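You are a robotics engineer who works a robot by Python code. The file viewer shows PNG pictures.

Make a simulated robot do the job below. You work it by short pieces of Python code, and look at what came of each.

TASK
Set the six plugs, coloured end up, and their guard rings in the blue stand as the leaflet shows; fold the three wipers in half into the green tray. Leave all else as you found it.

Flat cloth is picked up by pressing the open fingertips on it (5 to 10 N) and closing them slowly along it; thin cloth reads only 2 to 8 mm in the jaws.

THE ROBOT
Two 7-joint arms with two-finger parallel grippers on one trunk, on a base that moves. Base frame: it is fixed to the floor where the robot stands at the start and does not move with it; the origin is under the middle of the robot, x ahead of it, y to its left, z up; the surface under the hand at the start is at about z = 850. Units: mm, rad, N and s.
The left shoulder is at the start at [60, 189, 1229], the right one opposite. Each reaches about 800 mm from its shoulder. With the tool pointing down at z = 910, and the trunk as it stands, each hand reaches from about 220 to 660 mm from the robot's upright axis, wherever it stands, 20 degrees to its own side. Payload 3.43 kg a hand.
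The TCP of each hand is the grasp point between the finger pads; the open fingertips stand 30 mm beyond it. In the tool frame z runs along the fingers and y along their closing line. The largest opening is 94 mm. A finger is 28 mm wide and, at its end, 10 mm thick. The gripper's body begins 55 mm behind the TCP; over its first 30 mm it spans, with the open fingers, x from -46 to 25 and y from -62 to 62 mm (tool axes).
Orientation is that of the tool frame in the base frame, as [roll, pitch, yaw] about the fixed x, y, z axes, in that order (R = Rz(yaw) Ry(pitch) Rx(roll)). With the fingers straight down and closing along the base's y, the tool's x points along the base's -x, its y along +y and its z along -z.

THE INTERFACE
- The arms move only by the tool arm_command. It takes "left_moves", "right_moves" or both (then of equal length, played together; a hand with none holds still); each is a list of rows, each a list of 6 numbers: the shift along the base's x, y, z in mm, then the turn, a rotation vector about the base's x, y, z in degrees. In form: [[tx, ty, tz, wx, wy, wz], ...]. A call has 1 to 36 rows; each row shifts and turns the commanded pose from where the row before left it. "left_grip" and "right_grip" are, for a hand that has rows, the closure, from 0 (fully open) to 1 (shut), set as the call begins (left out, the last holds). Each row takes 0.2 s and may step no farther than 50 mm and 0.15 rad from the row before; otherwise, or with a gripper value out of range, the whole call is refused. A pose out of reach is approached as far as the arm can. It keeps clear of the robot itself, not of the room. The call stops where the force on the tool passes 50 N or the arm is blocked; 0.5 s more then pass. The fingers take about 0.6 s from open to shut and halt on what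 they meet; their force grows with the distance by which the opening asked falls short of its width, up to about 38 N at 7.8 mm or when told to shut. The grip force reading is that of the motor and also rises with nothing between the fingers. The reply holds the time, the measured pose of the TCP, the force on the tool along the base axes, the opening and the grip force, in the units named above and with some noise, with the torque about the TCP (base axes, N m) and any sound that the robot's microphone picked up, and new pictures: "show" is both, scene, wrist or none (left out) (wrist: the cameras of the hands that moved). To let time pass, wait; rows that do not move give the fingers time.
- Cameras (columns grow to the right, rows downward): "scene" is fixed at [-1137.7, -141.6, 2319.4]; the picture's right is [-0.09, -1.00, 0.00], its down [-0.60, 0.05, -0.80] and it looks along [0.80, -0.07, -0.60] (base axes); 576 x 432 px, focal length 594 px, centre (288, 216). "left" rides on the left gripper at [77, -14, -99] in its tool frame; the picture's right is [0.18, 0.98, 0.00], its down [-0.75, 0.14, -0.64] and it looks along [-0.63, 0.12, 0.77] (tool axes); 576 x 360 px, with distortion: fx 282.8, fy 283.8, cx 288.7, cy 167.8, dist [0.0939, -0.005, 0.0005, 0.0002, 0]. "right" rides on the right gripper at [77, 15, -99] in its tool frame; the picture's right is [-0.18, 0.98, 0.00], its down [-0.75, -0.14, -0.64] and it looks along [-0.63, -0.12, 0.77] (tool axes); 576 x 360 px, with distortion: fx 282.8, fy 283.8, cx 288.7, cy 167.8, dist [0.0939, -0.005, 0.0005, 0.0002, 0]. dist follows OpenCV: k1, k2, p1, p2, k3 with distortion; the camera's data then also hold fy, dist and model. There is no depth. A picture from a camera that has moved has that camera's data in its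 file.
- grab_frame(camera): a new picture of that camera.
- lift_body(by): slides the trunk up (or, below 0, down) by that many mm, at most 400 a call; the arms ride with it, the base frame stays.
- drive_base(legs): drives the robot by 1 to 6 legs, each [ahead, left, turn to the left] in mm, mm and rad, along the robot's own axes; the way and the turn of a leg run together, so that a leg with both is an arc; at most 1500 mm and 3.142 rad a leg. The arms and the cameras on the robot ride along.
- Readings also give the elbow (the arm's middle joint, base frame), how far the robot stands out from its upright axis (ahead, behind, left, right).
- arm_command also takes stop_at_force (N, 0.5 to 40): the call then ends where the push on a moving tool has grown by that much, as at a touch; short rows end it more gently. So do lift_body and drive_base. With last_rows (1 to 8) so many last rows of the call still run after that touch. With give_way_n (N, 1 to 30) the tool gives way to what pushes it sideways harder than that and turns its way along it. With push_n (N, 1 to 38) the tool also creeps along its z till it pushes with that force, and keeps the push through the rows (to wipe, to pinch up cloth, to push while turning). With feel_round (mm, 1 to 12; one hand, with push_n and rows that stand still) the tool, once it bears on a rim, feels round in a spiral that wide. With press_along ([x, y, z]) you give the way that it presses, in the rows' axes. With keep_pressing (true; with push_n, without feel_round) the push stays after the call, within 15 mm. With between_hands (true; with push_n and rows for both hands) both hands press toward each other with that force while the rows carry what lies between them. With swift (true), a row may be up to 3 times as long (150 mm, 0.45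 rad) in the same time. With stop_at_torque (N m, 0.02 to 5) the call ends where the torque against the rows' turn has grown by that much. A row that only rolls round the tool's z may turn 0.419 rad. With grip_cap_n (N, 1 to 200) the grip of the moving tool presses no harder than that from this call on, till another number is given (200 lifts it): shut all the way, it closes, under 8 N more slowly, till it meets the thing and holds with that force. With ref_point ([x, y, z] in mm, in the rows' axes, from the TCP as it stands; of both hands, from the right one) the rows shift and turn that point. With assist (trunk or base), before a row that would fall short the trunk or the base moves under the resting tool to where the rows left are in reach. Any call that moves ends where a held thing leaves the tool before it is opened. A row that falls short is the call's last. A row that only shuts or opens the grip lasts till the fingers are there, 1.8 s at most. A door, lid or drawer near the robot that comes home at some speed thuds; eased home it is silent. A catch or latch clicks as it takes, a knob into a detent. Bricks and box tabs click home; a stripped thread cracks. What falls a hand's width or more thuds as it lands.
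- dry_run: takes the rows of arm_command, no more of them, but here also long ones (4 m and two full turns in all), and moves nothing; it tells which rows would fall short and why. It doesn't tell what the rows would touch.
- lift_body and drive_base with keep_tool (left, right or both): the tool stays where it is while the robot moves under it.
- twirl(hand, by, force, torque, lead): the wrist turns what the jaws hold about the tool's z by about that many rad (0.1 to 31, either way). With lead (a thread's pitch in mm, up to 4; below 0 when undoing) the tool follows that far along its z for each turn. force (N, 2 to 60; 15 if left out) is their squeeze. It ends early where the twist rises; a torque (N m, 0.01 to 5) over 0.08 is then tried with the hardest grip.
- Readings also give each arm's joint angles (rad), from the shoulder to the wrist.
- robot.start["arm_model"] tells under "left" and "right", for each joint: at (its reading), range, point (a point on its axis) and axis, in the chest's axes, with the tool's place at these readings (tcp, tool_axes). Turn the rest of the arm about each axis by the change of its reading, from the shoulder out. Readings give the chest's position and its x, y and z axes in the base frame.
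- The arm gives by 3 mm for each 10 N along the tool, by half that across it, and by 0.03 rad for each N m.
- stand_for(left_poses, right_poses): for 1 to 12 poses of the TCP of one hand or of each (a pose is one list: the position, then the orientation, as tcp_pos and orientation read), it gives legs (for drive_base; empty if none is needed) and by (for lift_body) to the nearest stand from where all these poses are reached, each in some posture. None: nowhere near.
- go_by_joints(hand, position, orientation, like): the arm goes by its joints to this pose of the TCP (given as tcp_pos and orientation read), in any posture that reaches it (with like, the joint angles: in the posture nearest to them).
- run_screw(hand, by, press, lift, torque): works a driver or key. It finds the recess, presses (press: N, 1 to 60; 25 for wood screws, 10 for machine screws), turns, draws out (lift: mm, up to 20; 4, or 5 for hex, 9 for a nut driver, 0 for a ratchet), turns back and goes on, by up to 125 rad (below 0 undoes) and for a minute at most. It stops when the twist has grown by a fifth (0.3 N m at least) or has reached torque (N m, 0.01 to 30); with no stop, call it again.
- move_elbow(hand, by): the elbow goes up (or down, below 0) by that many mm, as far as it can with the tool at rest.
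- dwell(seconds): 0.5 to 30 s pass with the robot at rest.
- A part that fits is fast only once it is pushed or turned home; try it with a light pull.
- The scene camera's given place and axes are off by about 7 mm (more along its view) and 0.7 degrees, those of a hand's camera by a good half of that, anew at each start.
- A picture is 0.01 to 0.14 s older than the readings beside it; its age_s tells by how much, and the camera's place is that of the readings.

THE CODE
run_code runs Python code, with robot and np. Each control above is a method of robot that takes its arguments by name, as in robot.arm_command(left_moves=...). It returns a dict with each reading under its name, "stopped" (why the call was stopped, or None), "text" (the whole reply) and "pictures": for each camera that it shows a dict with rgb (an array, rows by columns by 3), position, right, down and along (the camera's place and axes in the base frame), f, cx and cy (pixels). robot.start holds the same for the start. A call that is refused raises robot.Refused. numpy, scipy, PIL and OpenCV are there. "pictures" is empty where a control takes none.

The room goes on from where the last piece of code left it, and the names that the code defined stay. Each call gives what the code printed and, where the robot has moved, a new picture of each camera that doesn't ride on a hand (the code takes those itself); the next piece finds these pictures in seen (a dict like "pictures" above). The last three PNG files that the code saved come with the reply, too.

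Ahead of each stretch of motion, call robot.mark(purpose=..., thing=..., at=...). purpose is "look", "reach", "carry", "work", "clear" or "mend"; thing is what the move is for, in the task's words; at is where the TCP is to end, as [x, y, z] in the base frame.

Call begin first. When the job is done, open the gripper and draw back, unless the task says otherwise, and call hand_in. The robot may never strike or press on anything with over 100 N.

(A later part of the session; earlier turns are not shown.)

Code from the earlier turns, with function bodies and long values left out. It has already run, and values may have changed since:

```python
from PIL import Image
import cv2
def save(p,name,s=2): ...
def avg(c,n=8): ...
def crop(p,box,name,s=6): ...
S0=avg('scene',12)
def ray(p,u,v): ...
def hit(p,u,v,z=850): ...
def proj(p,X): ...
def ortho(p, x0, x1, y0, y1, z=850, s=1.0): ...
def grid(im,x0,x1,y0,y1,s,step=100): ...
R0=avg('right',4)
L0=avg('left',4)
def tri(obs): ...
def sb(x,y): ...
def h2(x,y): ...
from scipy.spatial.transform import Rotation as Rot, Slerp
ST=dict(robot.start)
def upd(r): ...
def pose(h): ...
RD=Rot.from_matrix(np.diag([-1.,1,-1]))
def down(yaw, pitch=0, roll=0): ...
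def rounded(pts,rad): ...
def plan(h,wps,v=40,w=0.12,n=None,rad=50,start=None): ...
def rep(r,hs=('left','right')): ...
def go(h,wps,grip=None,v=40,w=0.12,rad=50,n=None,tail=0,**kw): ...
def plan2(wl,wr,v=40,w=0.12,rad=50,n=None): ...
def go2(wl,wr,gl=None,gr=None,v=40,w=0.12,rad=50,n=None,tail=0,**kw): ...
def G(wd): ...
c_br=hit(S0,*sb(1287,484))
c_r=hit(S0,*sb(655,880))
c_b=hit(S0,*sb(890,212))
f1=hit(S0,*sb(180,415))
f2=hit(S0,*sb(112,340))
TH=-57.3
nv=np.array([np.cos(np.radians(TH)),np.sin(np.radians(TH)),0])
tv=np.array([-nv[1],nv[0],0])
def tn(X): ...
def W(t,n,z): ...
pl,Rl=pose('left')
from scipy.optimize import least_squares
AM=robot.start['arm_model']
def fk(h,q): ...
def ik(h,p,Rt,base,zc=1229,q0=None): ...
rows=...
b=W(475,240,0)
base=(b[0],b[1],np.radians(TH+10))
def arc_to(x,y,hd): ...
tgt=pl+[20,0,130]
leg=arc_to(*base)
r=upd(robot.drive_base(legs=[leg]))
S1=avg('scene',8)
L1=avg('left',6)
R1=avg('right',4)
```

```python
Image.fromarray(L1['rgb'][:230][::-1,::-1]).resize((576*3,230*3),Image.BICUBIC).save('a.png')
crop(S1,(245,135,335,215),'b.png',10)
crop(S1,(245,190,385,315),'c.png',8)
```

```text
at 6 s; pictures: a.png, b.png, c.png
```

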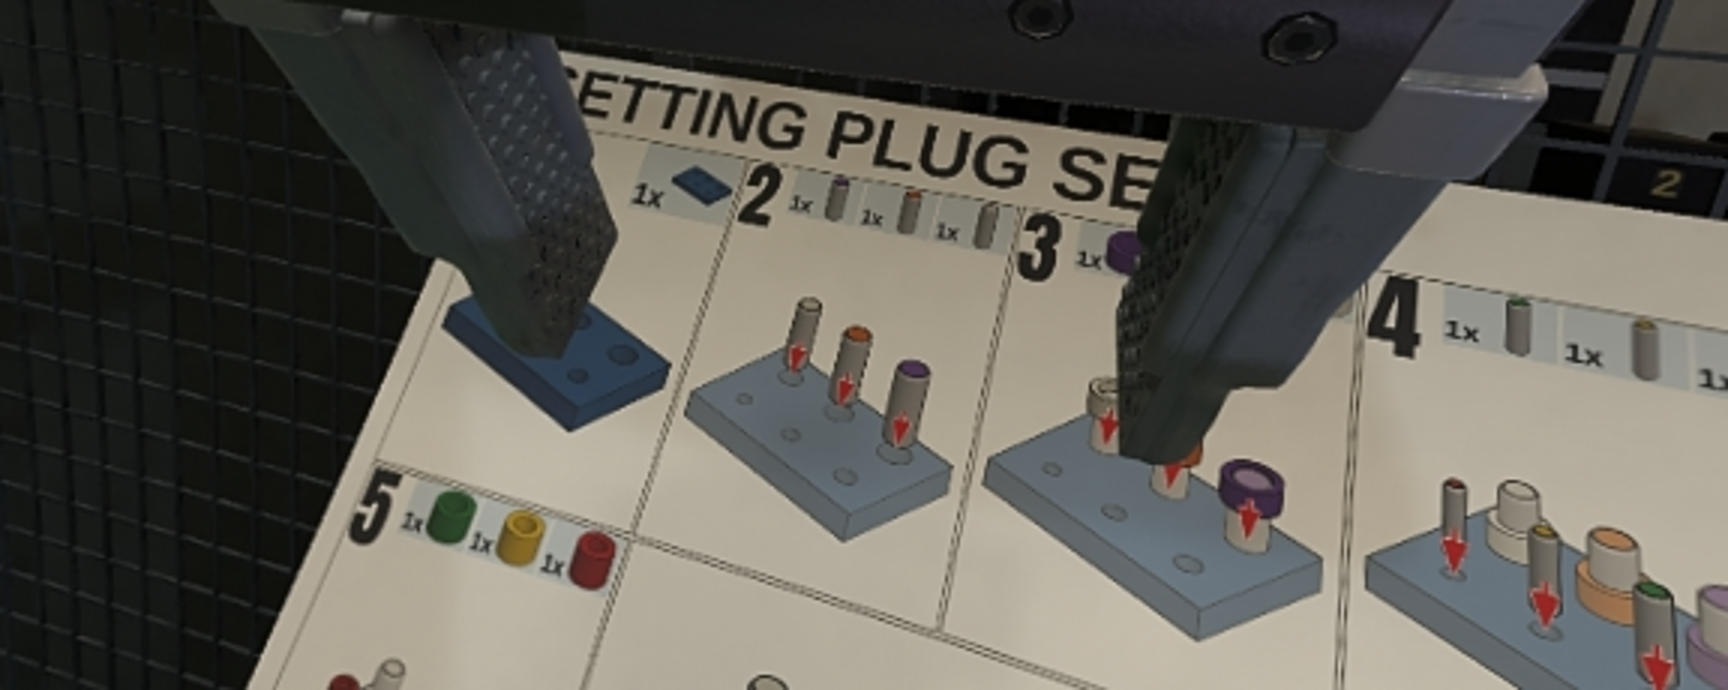

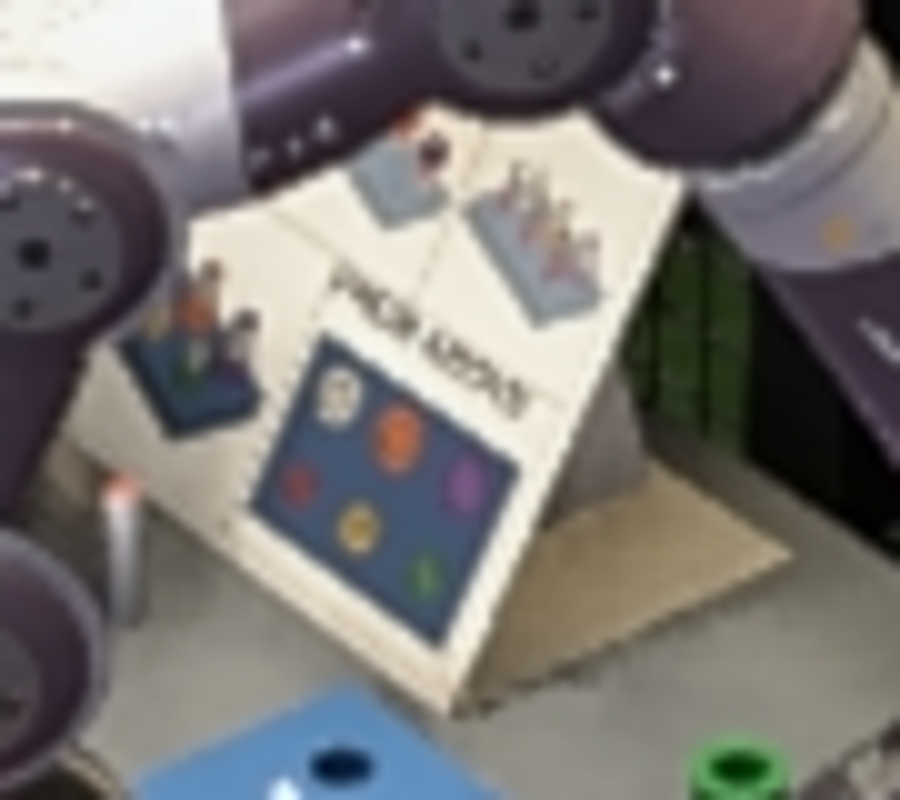

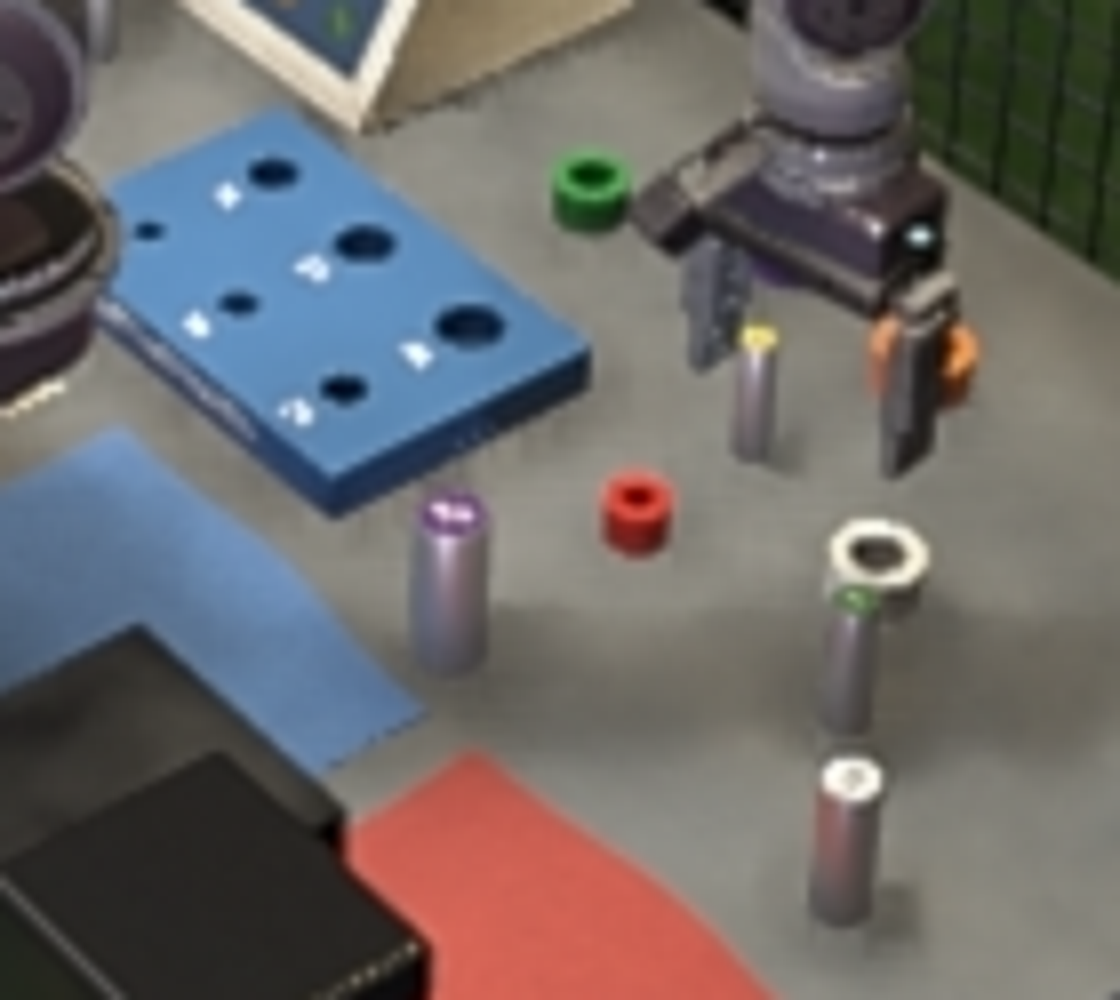

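```python
from scipy.ndimage import map_coordinates, gaussian_filter
def sc(x,y): return (245+x/8-0.5,190+y/8-0.5)
for n,a,b_,s in [('gplug',(454,302),(496,140),(854,598)),('wring',(468,366),(626,231),(878,552)),('rring',(636,397),(844,103),(638,495))]:
    X,e=tri([(R0,*h2(*a)),(R1,*h2(*b_))]); print(n,X,e,'scene resid',proj(S1,X)[0]-sc(*s))
def edges(p,c,r,rng=2.5,n=72,sign=0,mask=None):
    im=gaussian_filter(p['rgb'].astype(float),(0.5,0.5,0))
    a=np.linspace(0,2*np.pi,n,endpoint=False); D=np.stack([np.cos(a),np.sin(a),0*a],1)
    U=proj(p,np.array(c)+r*D); T=proj(p,np.array(c)+r*np.stack([np.cos(a+.01),np.sin(a+.01),0*a],1))-U
    N=np.stack([T[:,1],-T[:,0]],1); N/=np.linalg.norm(N,axis=1)[:,None]
    N*=np.sign(((U-U.mean(0))*N).sum(1))[:,None]
    s=np.arange(-rng,rng+.01,0.1); out=[]
    for i in range(n):
        Q=U[i]+s[:,None]*N[i]
        if Q[:,0].min()<2 or Q[:,1].min()<2 or Q[:,0].max()>im.shape[1]-3 or Q[:,1].max()>im.shape[0]-3: continue
        if mask is not None and mask[int(round(U[i,1])),int(round(U[i,0]))]: continue
        f=lambda Q:np.stack([map_coordinates(im[...,k],[Q[:,1],Q[:,0]],order=1) for k in range(3)],1)
        d=f(Q+0.6*N[i])-f(Q-0.6*N[i])
        g=np.linalg.norm(d,axis=1) if sign==0 else sign*d.sum(1)/1.732
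        j=np.argmax(g)
        if 0<j<len(s)-1 and g[j]>7:
            k=(np.abs(s-s[j])<0.9); w_=np.clip(g[k]-0.6*g[j],0,None)
            out.append((Q[k]*w_[:,None]).sum(0)/w_.sum())
    return np.array(out)
def hits(p,UV,z):
    UV=np.asarray(UV,float)
    if 'dist' in p:
        K=np.array([[p['f'],0,p['cx']],[0,p['fy'],p['cy']],[0,0,1]])
        xy=cv2.undistortPoints(UV[:,None,:].copy(),K,np.array(p['dist']))[:,0]
    else: xy=(UV-[p['cx'],p['cy']])/p['f']
    d=p['along']+xy[:,:1]*p['right']+xy[:,1:]*p['down']
    return p['position']+d*((z-p['position'][2])/d[:,2])[:,None]
def fitc(p,c,r,rngs=(4,2.5,1.5),sign=0,fixr=False,mask=None):
    c=np.array(c,float)
    for rg in rngs:
        E=edges(p,c,r,rg,sign=sign,mask=mask)
        if len(E)<8: return c,r,E,9
        H=hits(p,E,c[2])[:,:2]
        if fixr: s=least_squares(lambda x:np.linalg.norm(H-x,axis=1)-r,c[:2],loss='cauchy',f_scale=0.3); c[:2]=s.x
        else: s=least_squares(lambda x:np.linalg.norm(H-x[:2],axis=1)-x[2],[c[0],c[1],r],loss='cauchy',f_scale=0.3); c[:2]=s.x[:2]; r=s.x[2]
    ok=np.abs(s.fun)<0.7
    return c,r,E[ok],float(np.std(s.fun[ok]))
def draw(p,circs,name,s=3,box=None,pts=()):
    im=cv2.resize(p['rgb'],None,fx=s,fy=s,interpolation=cv2.INTER_CUBIC)
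    a=np.linspace(0,2*np.pi,48,endpoint=False); D=np.stack([np.cos(a),np.sin(a),0*a],1)
    for c,r in circs:
        for u in proj(p,np.array(c)+r*D):
            if np.all(np.abs(u)<5000): cv2.circle(im,tuple(int(round(x)) for x in (u+.5)*s-.5),1,(255,0,255),-1)
    for X in pts:
        u=proj(p,X)[0]; cv2.drawMarker(im,tuple(int(round(x)) for x in (u+.5)*s-.5),(0,255,255),cv2.MARKER_CROSS,10,1)
    if box: im=im[box[1]*s:box[3]*s,box[0]*s:box[2]*s]
    Image.fromarray(im).save(name)
cs=[]
for n,uv,z,r in [('gplug',(496,140),935,12),('wring',(626,231),875,23),('wring in',(626,231),875,14.3),('rring',(844,103),875,17),('rring in',(844,103),875,8.3)]:
    c,r,E,e=fitc(R1,hit(R1,*h2(*uv),z),r); print(n,c,round(r,2),len(E),round(e,2)); cs.append((c,r))
draw(R1,cs,'a.png',3,(150,0,576,220))
for nm,top,bot in [('pplug',(453,513),(450,660)),('wplug',(851,778),(841,908)),('gplug',(854,598),(846,720)),('yplug',(757,337),(753,452))]:
    B_=hit(S1,*sc(*bot),850); d=ray(S1,*sc(*top)); k=((B_-S1['position'])[:2]@d[:2])/(d[:2]@d[:2]); print(nm,B_,tn(B_),'top',S1['position']+k*d)
for nm,q in [('28',(273,173)),('32',(365,243)),('36',(469,326)),('16',(148,231)),('20',(238,303)),('24',(343,389))]:
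    X=hit(S1,*sc(*q),880); print(nm,X,tn(X))
```

```text
gplug [ 391.64 -510.19  929.56] [array([ 0.6, -0.2]), array([-0.4,  0.7])] scene resid [1.8  3.15]
wring [ 472.89 -537.34  882.47] [array([ 0.4, -0.2]), array([-0.3,  0.5])] scene resid [1.32 3.31]
rring [ 518.66 -437.21  883.62] [array([ 0.1, -0. ]), array([-0.2,  0.2])] scene resid [2.46 3.71]
gplug [ 391.27 -507.96  935.  ] 9.68 71 0.07
wring [ 476.3  -540.95  875.  ] 21.82 72 0.12
wring in [ 476.22 -540.98  875.  ] 13.95 72 0.1
rring [ 523.76 -438.    875.  ] 15.78 72 0.1
rring in [ 523.75 -437.95  875.  ] 8.02 72 0.09
pplug [ 471.73 -335.74  850.  ] [215.59 537.38 850.  ] top [ 471.71 -335.94  938.41]
wplug [ 298.53 -486.74  850.  ] [-11.74 570.87 850.  ] top [ 298.66 -486.19  926.92]
gplug [ 415.49 -509.59  850.  ] [ 74.34 653.3  850.  ] top [ 415.74 -508.56  923.19]
yplug [ 606.68 -497.85  850.  ] [241.57 746.7  850.  ] top [ 607.03 -496.17  920.74]
28 [ 814.23 -281.55  880.  ] [533.08 676.8  880.  ]
32 [ 750.96 -322.85  880.  ] [457.52 677.38 880.  ]
36 [ 679.3 -367.3  880. ] [373.21 676.07 880.  ]
16 [ 770.84 -215.04  880.  ] [532.5 597.4 880. ]
20 [ 707.91 -255.87  880.  ] [457.48 597.75 880.  ]
24 [ 636.02 -301.36  880.  ] [372.41 597.21 880.  ]
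at 6 s; pictures: a.png
```

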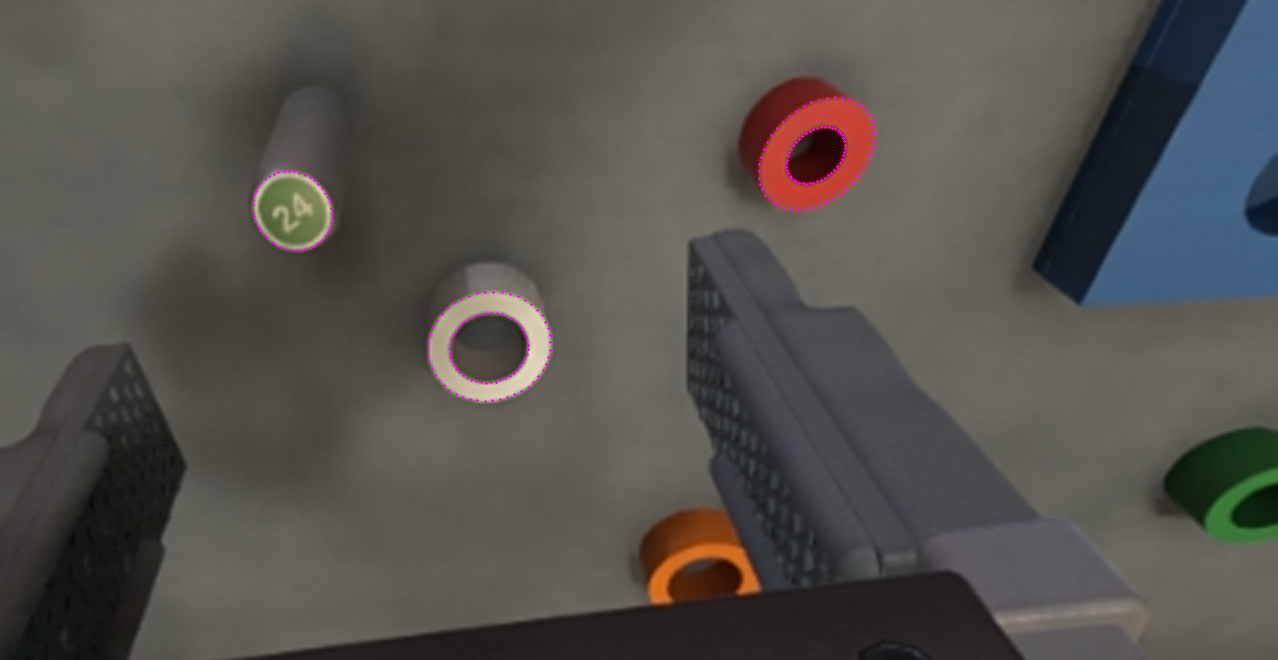

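```python
def toolcam(p,h):
    t,R=pose(h); Ri=R.inv(); q=dict(p)
    q['position']=Ri.apply(p['position']-t)
    for k in('right','down','along'): q[k]=Ri.apply(p[k])
    return q
TC={'left':toolcam(L1,'left'),'right':toolcam(R1,'right')}
for h in TC:
    print(h,[np.round(TC[h][k],4).tolist() for k in('position','right','down','along')])
    print(proj(TC[h],[[14,-47,30],[-14,-47,30],[14,47,30],[-14,47,30]]))
def zoom(p,box,s,pts=()):
    im=cv2.resize(p['rgb'][box[1]:box[3],box[0]:box[2]],None,fx=s,fy=s,interpolation=cv2.INTER_CUBIC)
    im=(255*(im/255.)**0.6).astype(np.uint8)
    for u in pts: cv2.drawMarker(im,tuple(int(round(x)) for x in (np.array(u)-box[:2]+.5)*s-.5),(0,255,255),cv2.MARKER_CROSS,10,1)
    return im
pts=[[14,-47,30],[-14,-47,30],[14,47,30],[-14,47,30]]
Image.fromarray(np.hstack([zoom(R1,(140,100,230,240),7,proj(TC['right'],pts)),zoom(R1,(365,65,455,205),7,proj(TC['right'],pts))])).save('a.png')
Image.fromarray(np.hstack([zoom(L0,(130,60,220,200),7,proj(TC['left'],pts)),zoom(L0,(355,95,445,235),7,proj(TC['left'],pts))])).save('b.png')
```

```text
left [[76.8091, -14.2409, -99.5179], [0.1822, 0.9832, 0.0011], [-0.754, 0.1404, -0.6417], [-0.6312, 0.1161, 0.7669]]
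[[196.08  81.62]
 [197.79 131.71]
 [384.67 114.35]
 [364.87 157.27]]
right [[75.7129, 14.4711, -98.8492], [-0.1859, 0.9826, -0.0005], [-0.7538, -0.143, -0.6414], [-0.6302, -0.1189, 0.7673]]
[[191.89 113.63]
 [212.07 156.88]
 [381.98  79.84]
 [380.37 130.58]]
at 6 s; pictures: a.png, b.png
```

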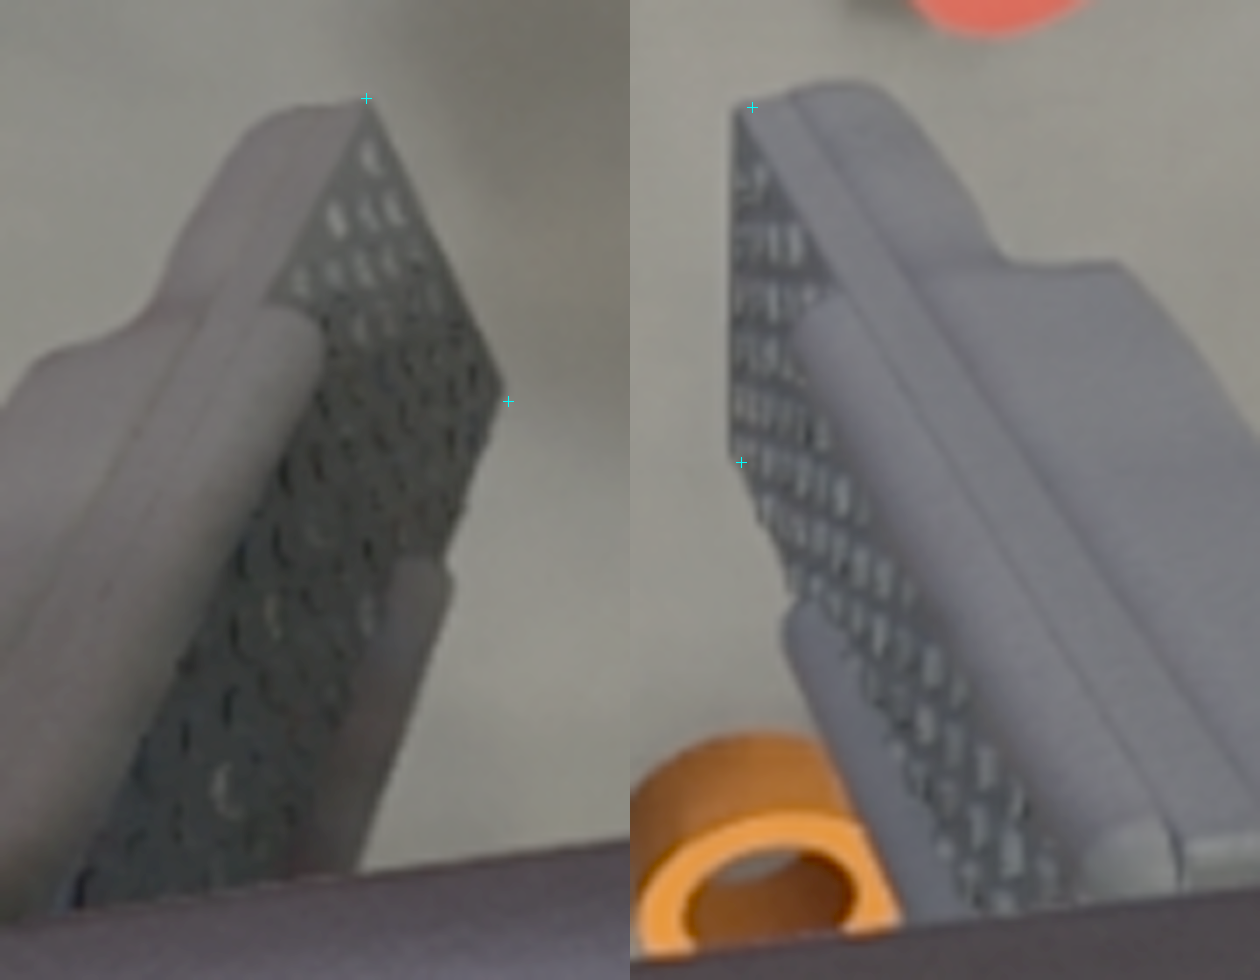

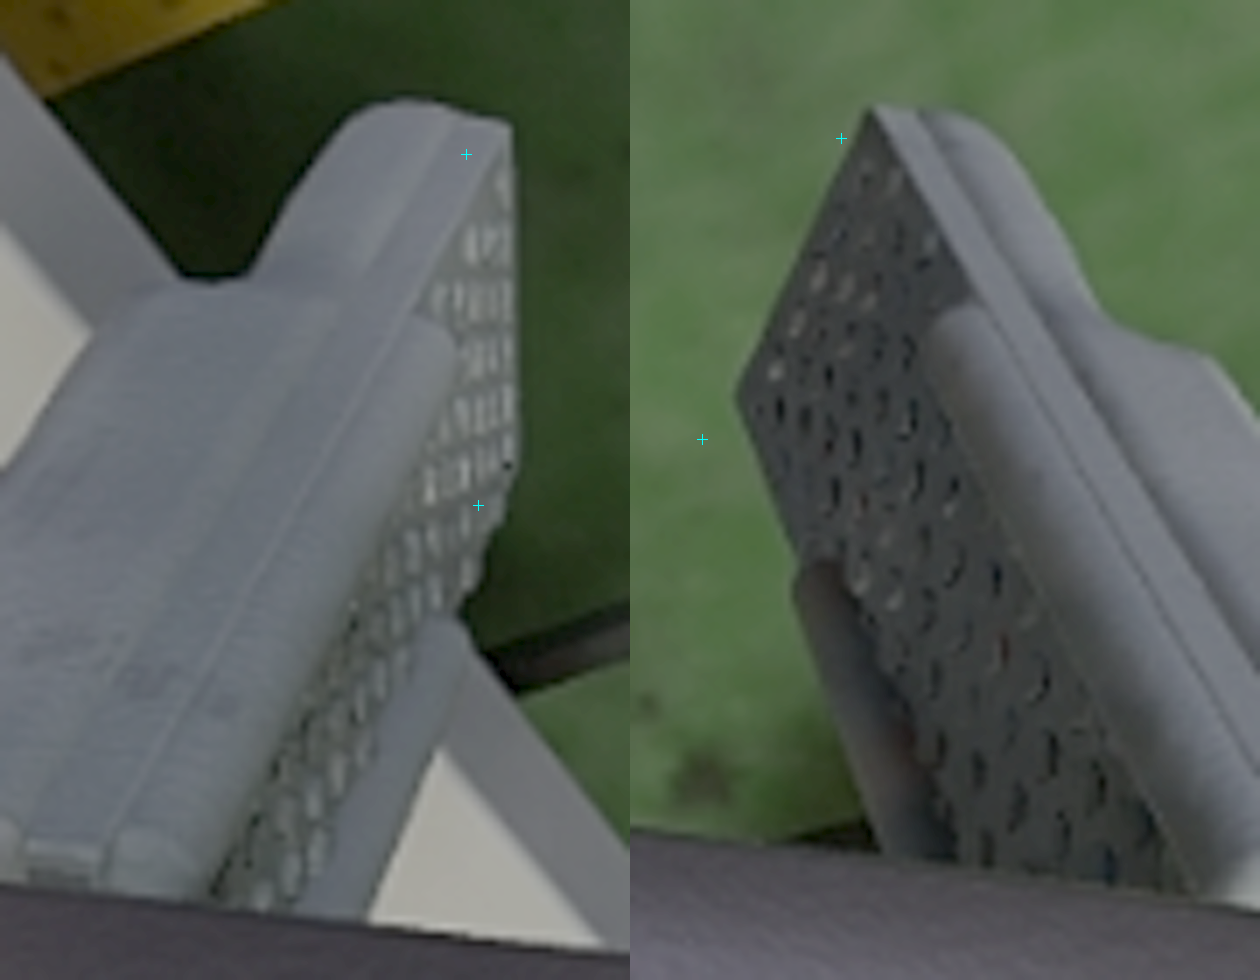

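```python
RAW={}
for h in('left','right'):
    acc=[]
    for i in range(25):
        r=robot.grab_frame(camera=h)
        if h+'_tcp_pos' in r: upd(r)
        acc.append(toolcam(r['pictures'][h],h))
    print(h,list(r.keys()),np.std([a['position'] for a in acc],0),np.mean([a['position'] for a in acc],0))
print(toolcam(L0,'left')['position'] is None)
_ST=ST; ST=dict(robot.start); T0={'left':toolcam(L0,'left'),'right':toolcam(R0,'right')}; ST=_ST
for h in T0: print(h,[np.round(T0[h][k],4).tolist() for k in('position','right','down','along')])
a=np.hstack([zoom(L0,(int(u/2)-20,int(v/2)-16,int(u/2)+20,int(v/2)+16),8) for u,v in [(285,434),(457,450),(826,493),(970,512)]])
b=np.hstack([zoom(R1,(int(u/2)-20,int(v/2)-16,int(u/2)+20,int(v/2)+16),8) for u,v in [(203,528),(348,508),(720,463),(899,446)]])
Image.fromarray(np.vstack([a,b])).save('a.png')
```

```text
left ['stopped', 'text', 'taken', 'pictures'] [0. 0. 0.] [ 76.81 -14.24 -99.52]
right ['stopped', 'text', 'taken', 'pictures'] [0. 0. 0.] [ 75.71  14.47 -98.85]
False
left [[77.1795, -14.4079, -99.9181], [0.1832, 0.9832, 0.0004], [-0.754, 0.1406, -0.6418], [-0.631, 0.1172, 0.7669]]
right [[76.4255, 13.5273, -98.7444], [-0.1849, 0.9828, 0.0005], [-0.7538, -0.1414, -0.6417], [-0.6306, -0.119, 0.767]]
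at 6 s; pictures: a.png
```

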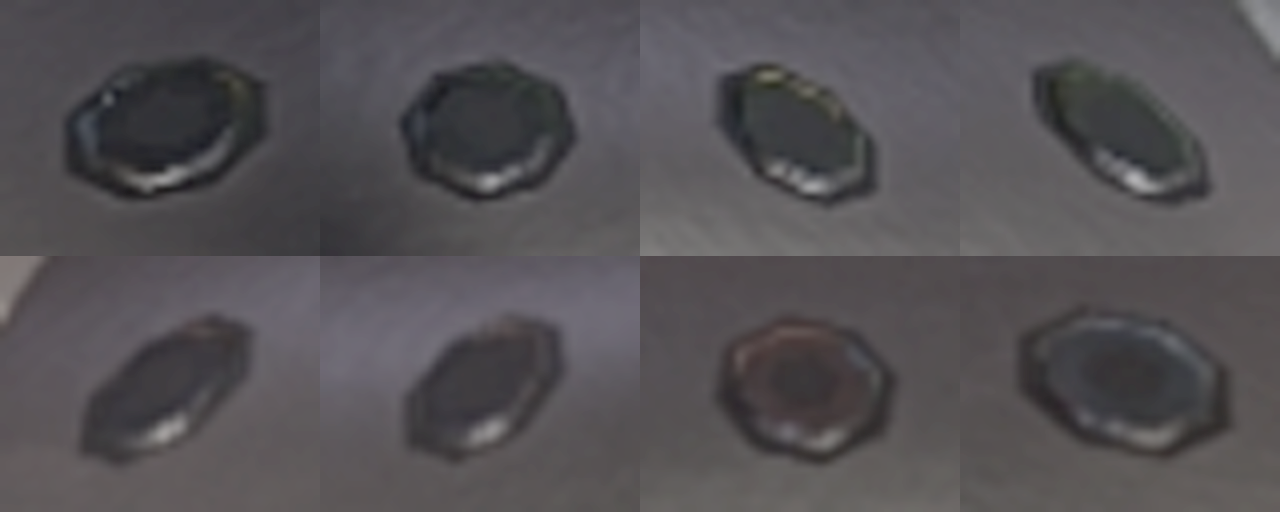

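```python
def scr(uv,XY): return [(int(u/2)-20+(X+.5)/8-.5,int(v/2)-16+(Y+.5)/8-.5) for (u,v),(X,Y) in zip(uv,XY)]
OBS={'left':np.array([(202.7,77.4),(203.7,126.4),(389.6,109.4),(369.6,151.4)]+scr([(285,434),(457,450),(826,493),(970,512)],[(166,128),(168,130),(157,133),(162,132)])),
     'right':np.array([(192.4,114.3),(211.4,155.6),(379.6,79.7),(378.9,129.6)]+scr([(203,528),(348,508),(720,463),(899,446)],[(166,134),(165,132),(167,133),(164,127)]))}
TCS={h:[TC[h],T0[h]] for h in TC}
def camR(p): 
    return Rot.from_matrix(np.stack([p['right'],p['down'],p['along']],1))
def setcam(p,pos,R):
    q=dict(p); M=R.as_matrix(); q['position']=np.array(pos,float); q['right'],q['down'],q['along']=M[:,0],M[:,1],M[:,2]; return q
def tcmean(h): return setcam(TCS[h][0],np.mean([a['position'] for a in TCS[h]],0),Rot.concatenate([camR(a) for a in TCS[h]]).mean())
TN={h:tcmean(h) for h in TCS}
def corr(h,x): return setcam(TN[h],TN[h]['position']+x[:3],Rot.from_rotvec(np.radians(x[3:6]))*camR(TN[h]))
def gpts(g): return np.array([[g[0],-g[1],g[2]],[-g[0],-g[1],g[2]],[g[0],g[1],g[2]],[-g[0],g[1],g[2]],[g[3],-g[4],g[6]],[g[3],-g[5],g[6]],[g[3],g[5],g[6]],[g[3],g[4],g[6]]])
def f(x):
    g=x[12:]; o=[]
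    for i,h in enumerate(('left','right')):
        o+=list(((proj(corr(h,x[6*i:6*i+6]),gpts(g))-OBS[h])/0.4).ravel())+list(x[6*i:6*i+3]/2.3)+list(x[6*i+3:6*i+6]/0.25)
    return np.array(o+list((g[:3]-[14,47,30])/0.6))
s=least_squares(f,np.r_[np.zeros(12),14,47,30,20,40,20,-65]); print(s.x,'\n',s.fun)
CX={'left':s.x[:6],'right':s.x[6:12]}; GP=s.x[12:]
def toolof(p,h):
    R=camR(p)*camR(TN[h]).inv(); return p['position']-R.apply(TN[h]['position']),R
def fix(p,h):
    t,R=toolof(p,h); c=corr(h,CX[h]); q=setcam(p,t+R.apply(c['position']),R*camR(c)); q['t']=t; q['R']=R; q['raw']=p; q['h']=h; return q
R0f,R1f,L0f,L1f=fix(R0,'right'),fix(R1,'right'),fix(L0,'left'),fix(L1,'left')
Xs=[];Us=[]
for n,a,b_,q in [('gplug',(454,302),(496,140),(854,598)),('wring',(468,366),(626,231),(878,552)),('rring',(636,397),(844,103),(638,495))]:
    X,e=tri([(R0f,*h2(*a)),(R1f,*h2(*b_))]); print(n,X,e); Xs.append(X); Us.append(sc(*q))
for n,uv,z,r in [('gplug',(496,140),925,10),('wring',(626,231),875,22),('wring in',(626,231),875,14.3),('rring',(844,103),875,16),('rring in',(844,103),875,8.3)]:
    c,r,E,e=fitc(R1f,hit(R1f,*h2(*uv),z),r); print(n,c,round(r,2),len(E),round(e,2))
print('stand corner',hit(R1f,1035/3+150-.5,268/3-.5,850),hit(R1f,1081/3+150-.5,304/3-.5,880),hit(S1,*sc(592,383),850))
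```

```text
[ -2.    -2.78  -1.26  -0.23  -0.22   0.16  -0.54   1.3   -1.1   -0.02
   0.14   0.21  13.6   46.85  30.16  24.52  38.2   20.96 -61.93] 
 [-0.42 -0.02 -0.14  0.25 -0.07 -0.14  0.47  0.4   0.28 -0.51 -0.19 -0.01
 -0.2   0.42  0.11  0.01 -0.87 -1.21 -0.55 -0.94 -0.88  0.65 -0.55 -0.88
  0.97  0.46  0.28  1.03 -0.73 -1.   -0.19 -0.01  0.15 -0.09  0.11  0.29
 -0.01 -0.05 -0.24  0.57 -0.48 -0.07  0.57  0.83 -0.66 -0.26  0.27]
gplug [ 392.48 -510.07  928.57] [array([ 0.6, -0.2]), array([-0.3,  0.7])]
wring [ 474.39 -537.8   880.63] [array([ 0.4, -0.2]), array([-0.2,  0.5])]
rring [ 521.28 -436.94  881.36] [array([ 0.1, -0. ]), array([-0.2,  0.2])]
gplug [ 392.73 -511.59  925.  ] 10.18 71 0.07
wring [ 477.1  -540.61  875.  ] 21.87 72 0.11
wring in [ 477.02 -540.63  875.  ] 13.98 72 0.1
rring [ 525.14 -437.57  875.  ] 15.82 72 0.11
rring in [ 525.13 -437.52  875.  ] 8.03 72 0.09
stand corner [ 633.27 -429.46  850.  ] [ 630.59 -429.51  880.  ] [ 666.51 -427.3   850.  ]
at 6 s; pictures: none, as the robot has not moved
```

```python
SX=[np.array(a) for a in [(392.7,-511.6,925),(477,-540.6,875),(525,-437.5,875),(632,-429.5,850),(631,-429.5,880)]]
SU=[sc(854,598),sc(878,552),sc(638,495),sc(592,383),sc(590,349)]
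def scorr(p,x): return setcam(p,p['position']+x[:3],Rot.from_rotvec(np.radians(x[3:]))*camR(p))
s=least_squares(lambda x:np.r_[((proj(scorr(S1,x),np.array(SX))-SU)/0.7).ravel(),x[:3]/5,x[3:]/0.45],np.zeros(6)); print(s.x,s.fun); SCX=s.x
S1f=scorr(S1,SCX); S0f=scorr(S0,SCX)
OB={}
for nm,top,bot in [('pplug',sc(453,513),sc(450,660)),('wplug',sc(851,778),sc(841,908)),('gplug',sc(854,598),sc(846,720)),('yplug',sc(757,337),sc(753,452)),('oplug',sb(463,101),sb(465,160)),('rplug',sb(510,138),sb(512,186))]:
    B_=hit(S1f,*bot,850); d=ray(S1f,*top); k=((B_-S1f['position'])[:2]@d[:2])/(d[:2]@d[:2]); OB[nm]=S1f['position']+k*d; print(nm,OB[nm],tn(OB[nm]))
for nm,q in [('h28',(273,173)),('h32',(365,243)),('h36',(469,326)),('h16',(148,231)),('h20',(238,303)),('h24',(343,389))]:
    OB[nm]=hit(S1f,*sc(*q),880); print(nm,OB[nm],tn(OB[nm]))
for nm,q in [('rring',(777,406)),('wring',(901,436)),('oring',(923,331)),('pring',(862,268)),('gring',(755,249)),('yring',(405,87))]:
    OB[nm]=hit(S1f,*sb(*q),875); print(nm,OB[nm],tn(OB[nm]))
print('leaf',tn(hit(S1f,*sb(412,60),850)),tn(hit(S1f,*sb(697,200),850)))
print('edge',[tn(hit(S1f,*sb(*q),850)) for q in [(1287,484),(655,880),(890,212),(180,415),(112,340)]])
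print(tn(np.r_[ST['robot x, y, heading'][:2],0]),tn(pose('left')[0]),tn(pose('right')[0]))
def base_now(): return tuple(ST['robot x, y, heading'])
for yw in (-20,0,10):
  for z in (930,1000): print(yw,z,ik('right',np.r_[OB['pplug'][:2],z],down(TH+yw),base_now(),q0=ST['right_joint angles']))
```

```text
[-0.01 -0.55 -0.64 -0.16  0.43 -0.07] [-0.03 -0.59 -0.29 -0.35  0.26  0.02 -0.33  1.67  0.46 -0.6  -0.   -0.11
 -0.13 -0.35  0.95 -0.15]
pplug [ 447.42 -340.42  938.23] [192.6  528.18 938.23]
wplug [ 277.29 -489.64  926.86] [-31.18 561.84 926.86]
gplug [ 392.68 -511.81  923.05] [ 53.94 642.83 923.05]
yplug [ 580.82 -499.4   920.5 ] [218.97 734.03 920.5 ]
oplug [ 992.52 -160.94  926.4 ] [748.27 671.63 926.4 ]
rplug [ 939.27 -207.98  911.97] [678.05 682.45 911.97]
h28 [ 783.46 -286.8   880.  ] [504.35 664.6  880.  ]
h32 [ 721.54 -327.69  880.  ] [430.16 665.56 880.  ]
h36 [ 651.35 -371.72  880.  ] [347.3  664.69 880.  ]
h16 [ 740.78 -220.92  880.  ] [504.02 586.11 880.  ]
h20 [ 679.16 -261.32  880.  ] [430.35 586.81 880.  ]
h24 [ 608.72 -306.37  880.  ] [346.73 586.67 880.  ]
rring [ 527.43 -435.28  875.  ] [208.68 651.23 875.  ]
wring [ 475.43 -542.94  875.  ] [106.76 713.74 875.  ]
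oring [ 625.7  -592.18  875.  ] [206.61 836.35 875.  ]
pring [ 730.8  -550.15  875.  ] [317.76 857.76 875.  ]
gring [ 771.82 -447.24  875.  ] [407.88 793.33 875.  ]
yring [1105.21  -98.21  875.  ] [876.99 679.72 875.  ]
leaf [952.9  738.17 850.  ] [536.81 823.14 850.  ]
edge [array([-138.18,  968.19,  850.  ]), array([-133.74,  234.94,  850.  ]), array([395.4 , 970.51, 850.  ]), array([565.42, 216.97, 850.  ]), array([705.27, 219.92, 850.  ])]
[474.3 251.5   0. ] [ 760.58  711.1  1117.6 ] [  86.16  635.82 1044.8 ]
-20 930 (array([ 0.66,  0.14,  1.1 ,  1.9 ,  0.29, -0.  , -0.44]), np.float64(0.0016483078924454028))
-20 1000 (array([ 0.66, -0.05,  0.91,  2.1 , -0.  ,  0.18, -0.15]), np.float64(0.0035980629145376314))
0 930 (array([ 0.66,  0.14,  1.1 ,  1.91,  0.11, -0.  , -0.62]), np.float64(0.0017744222576243753))
0 1000 (array([ 0.66, -0.05,  0.91,  2.1 , -0.  ,  0.18, -0.5 ]), np.float64(0.00186887542211131))
10 930 (array([ 0.66,  0.17,  1.07,  1.93,  0.03, -0.02, -0.71]), np.float64(0.0013254714208478233))
10 1000 (array([ 0.66, -0.05,  0.91,  2.1 , -0.  ,  0.18, -0.68]), np.float64(0.0012757419366967874))
at 6 s; pictures: none, as the robot has not moved
```

```python
SH={}
def shot(h,n=4):
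    p=avg(h,n); TCS[h].append(toolcam(p,h)); q=fix(p,h)
    ST[h+'_tcp_pos']=q['t'].copy(); ST[h+'_orientation']=q['R'].as_euler('xyz'); return q
def mark(purpose,thing,at): robot.mark(purpose=purpose,thing=thing,at=[float(x) for x in at])
DN=down(TH)
tr=np.r_[OB['pplug'][:2],995]; tl=np.r_[OB['oplug'][:2],985]
a,b=plan2([(tl,DN)],[(tr,DN)])
d=robot.dry_run(left_moves=a,right_moves=b); print(d['text'])
if 'every row' in d['text']:
    mark('reach','purple plug',tr)
    r=go2([(tl,DN)],[(tr,DN)],gl=G(62),gr=G(66))
    L2=shot('left'); R2=shot('right'); save(L2,'a.png'); save(R2,'b.png')
    print(ST['right_joint angles'],ST['left_joint angles'],ST['chest position'])
```

```text
every row is in reach
t 8.4 stopped None
  left [ 994.3 -160.7  984.4] [-3.14, -0.002, 2.142] F [0.0, 0.2, 0.6] w 62.0 g 0.1
  right [ 448.4 -339.9  995.5] [3.141, 0.0, 2.144] F [-0.4, -0.1, -0.3] w 65.9 g 0.0
[0.634, -0.052, 0.925, 2.114, 0.003, 0.154, -0.48] [0.059, 0.602, 0.422, 1.628, 0.003, 0.489, -0.22] [529.6, 41.5, 1228.8]
at 8 s; pictures: scene, a.png, b.png
```

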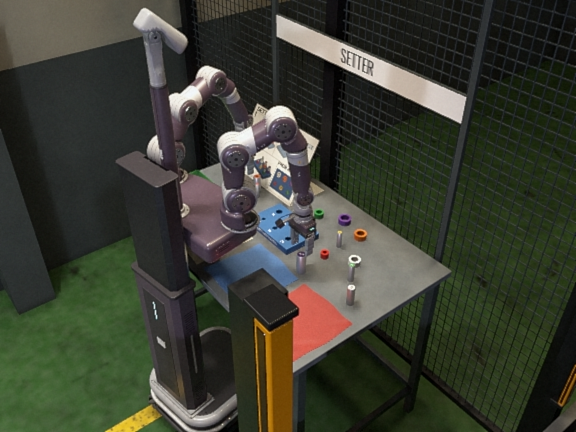

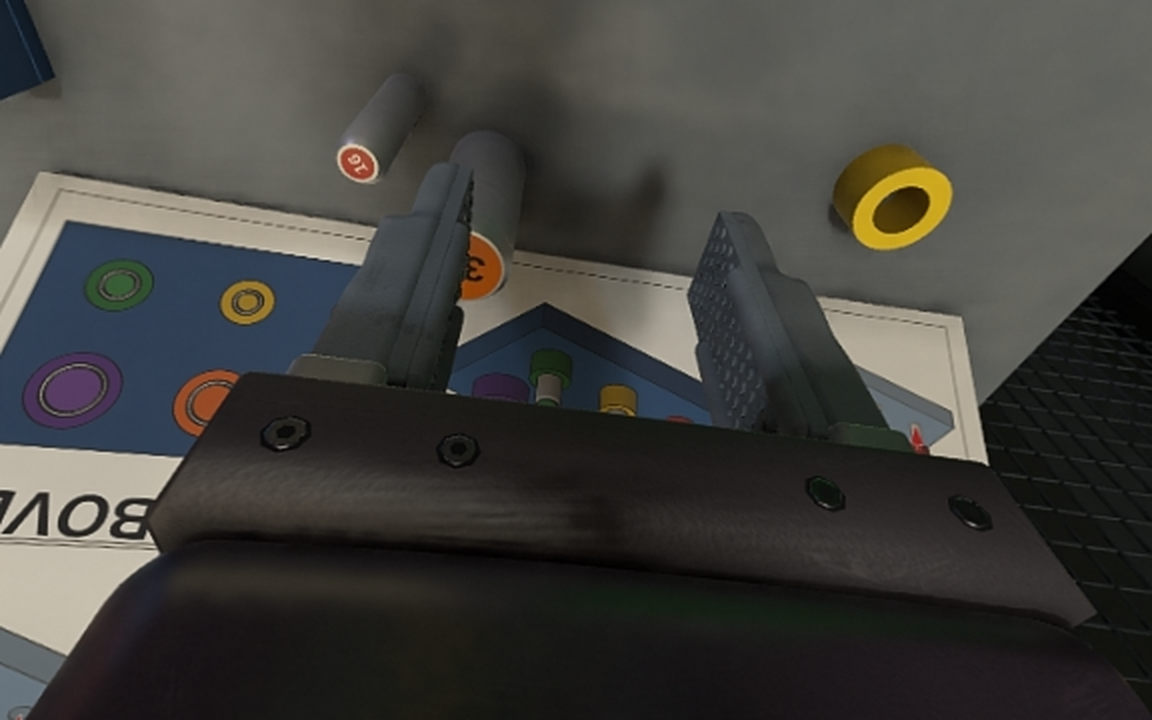

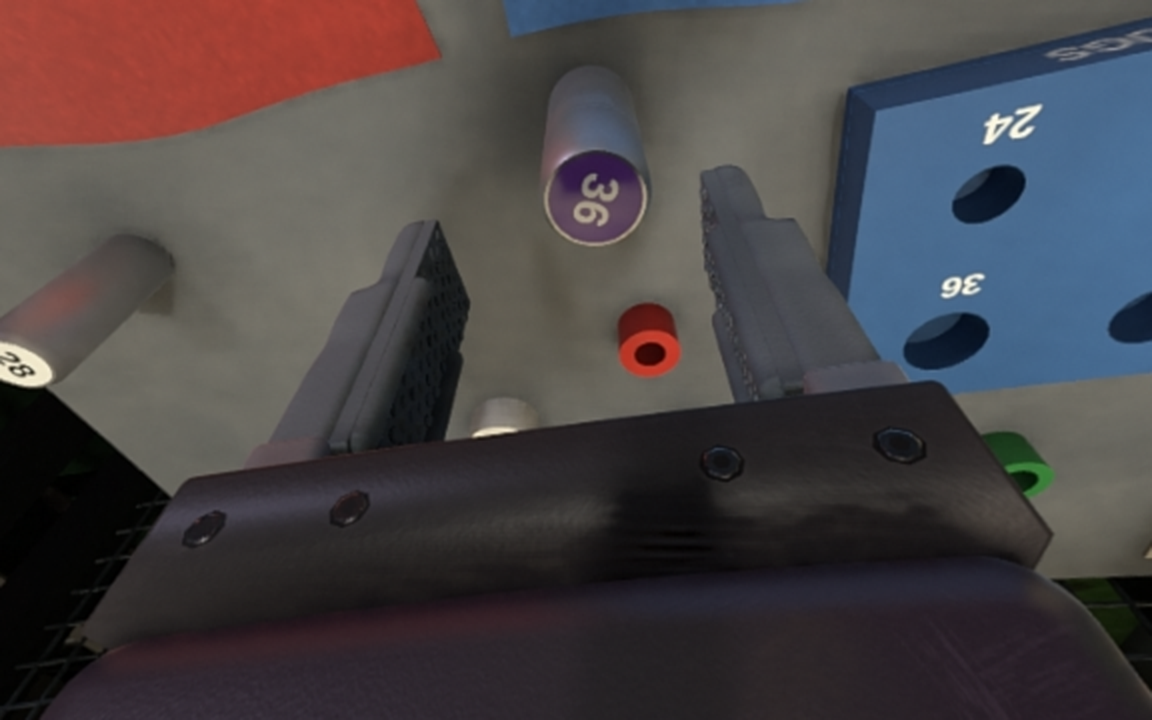

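```python
def multi(views,c,r,sign=0):
    Es=[]
    for p,uv in views:
        c0=hit(p,*uv,c[2]) if uv is not None else c
        cc,rr,E,e=fitc(p,c0,r,sign=sign); Es.append((p,E)); 
    s=least_squares(lambda x:np.concatenate([np.linalg.norm(hits(p,E,x[2])[:,:2]-x[:2],axis=1)-x[3] for p,E in Es]),np.r_[cc,r],loss='cauchy',f_scale=0.3)
    return s.x,float(np.std(s.fun)),[len(E) for p,E in Es]
print('rring out',multi([(R1f,h2(844,103)),(R2,h2(650,352))],[0,0,875],15.8))
print('rring in',multi([(R1f,h2(844,103)),(R2,h2(650,352))],[0,0,875],8))
cs=[]
for n,p,uv,z,r in [('pplug',R2,(596,198),935,16.5),('h36',R2,(946,341),880,18),('h24',R2,(989,194),880,12)]:
    c,r,E,e=fitc(p,hit(p,*h2(*uv),z),r); print(n,c,tn(c),round(r,2),len(E),round(e,2)); cs.append((c,r))
c=cs[0][0]; cs.append((np.r_[c[:2],850],18))
draw(R2,cs,'a.png',4,(250,10,576,210))
cs=[]
for n,p,uv,z,r in [('oplug',L2,(471,267),928,14.5),('rplug',L2,(359,163),915,7),('yring',L2,(902,208),875,18),('yring in',L2,(902,208),875,10)]:
    c,r,E,e=fitc(p,hit(p,*h2(*uv),z),r); print(n,c,tn(c),round(r,2),len(E),round(e,2)); cs.append((c,r))
cs.append((np.r_[cs[0][0][:2],850],16)); cs.append((np.r_[cs[1][0][:2],850],8)); cs.append((np.r_[cs[2][0][:2],850],18))
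draw(L2,cs,'b.png',4,(150,10,500,170))
```

```text
rring out (array([ 530.04, -438.13,  871.16,   16.09]), 1.4193050110836951, [72, 72])
rring in (array([ 530.02, -437.99,  871.45,    8.19]), 1.4712492731193652, [72, 72])
pplug [ 455.71 -339.09  935.  ] [200.3  531.54 935.  ] 15.01 63 0.23
h36 [ 653.04 -371.61  880.  ] [348.78 665.51 880.  ] 17.94 72 0.13
h24 [ 610.72 -307.    880.  ] [348.08 588.28 880.  ] 12.11 72 0.09
oplug [ 982.89 -206.54  928.  ] [715.53 704.8  928.  ] 12.63 36 0.36
rplug [ 941.2  -206.66  915.  ] [680.38 682.38 915.  ] 5.41 60 0.29
yring [1110.23 -100.07  875.  ] [880.21 684.   875.  ] 17.65 72 0.09
yring in [1110.2  -100.12  875.  ] [880.16 684.03 875.  ] 10.15 72 0.1
at 8 s; pictures: a.png, b.png
```

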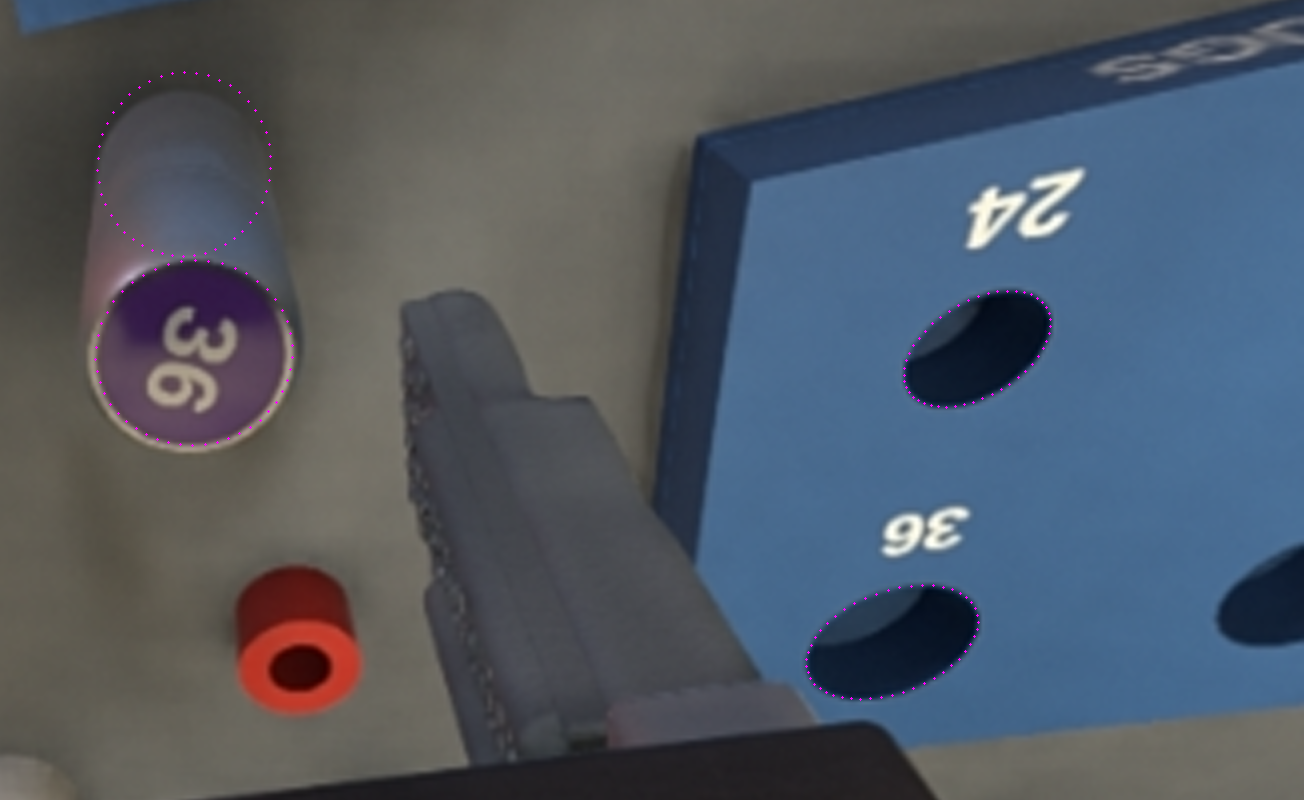

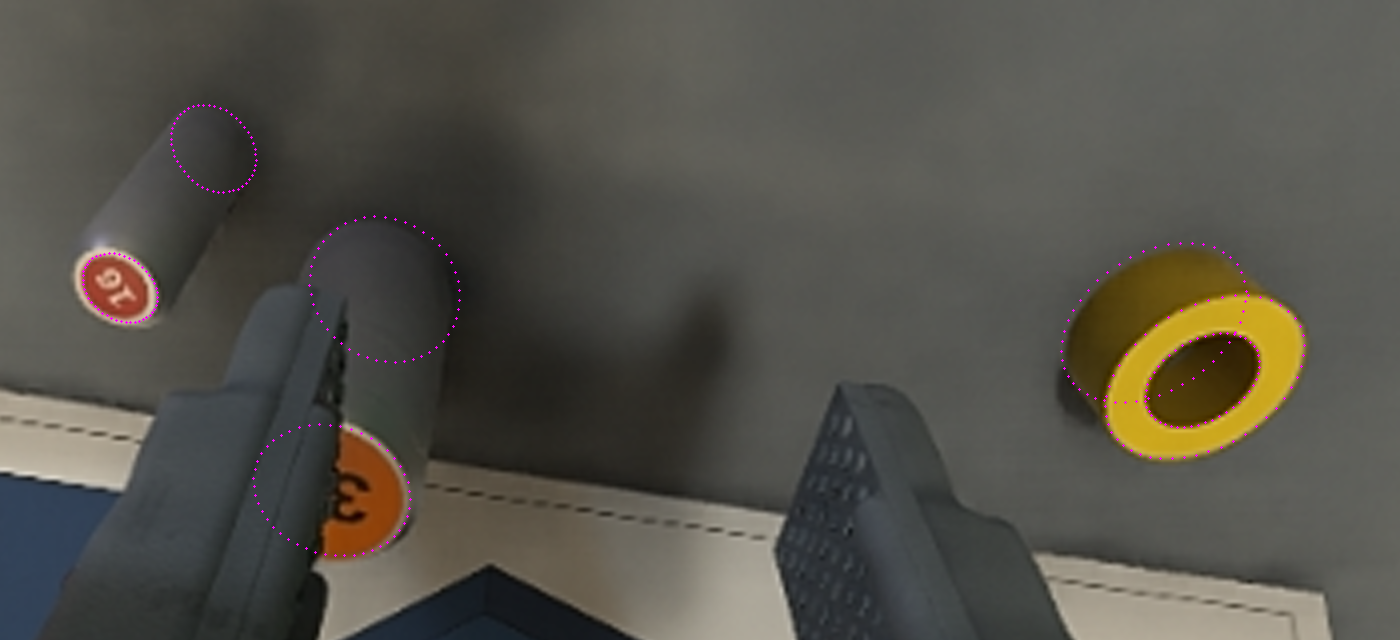

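```python
S2=avg('scene',10); S2f=scorr(S2,SCX)
c=cs[0][0]
print(proj(S2f,[c,np.r_[c[:2],850],OB['oplug'],np.r_[OB['oplug'][:2],850],OB['rplug']]))
Image.fromarray(np.hstack([zoom(S0,(220,150,280,215),10),zoom(S2,(220,150,280,215),10)])).save('a.png')
L2b=shot('left',8)
Image.fromarray(zoom(L2b,(150,20,330,170),6)).save('b.png')
```

```text
[[256.04 175.16]
 [256.56 190.23]
 [245.25 174.75]
 [245.96 189.49]
 [257.   184.  ]]
at 8 s; pictures: a.png, b.png
```

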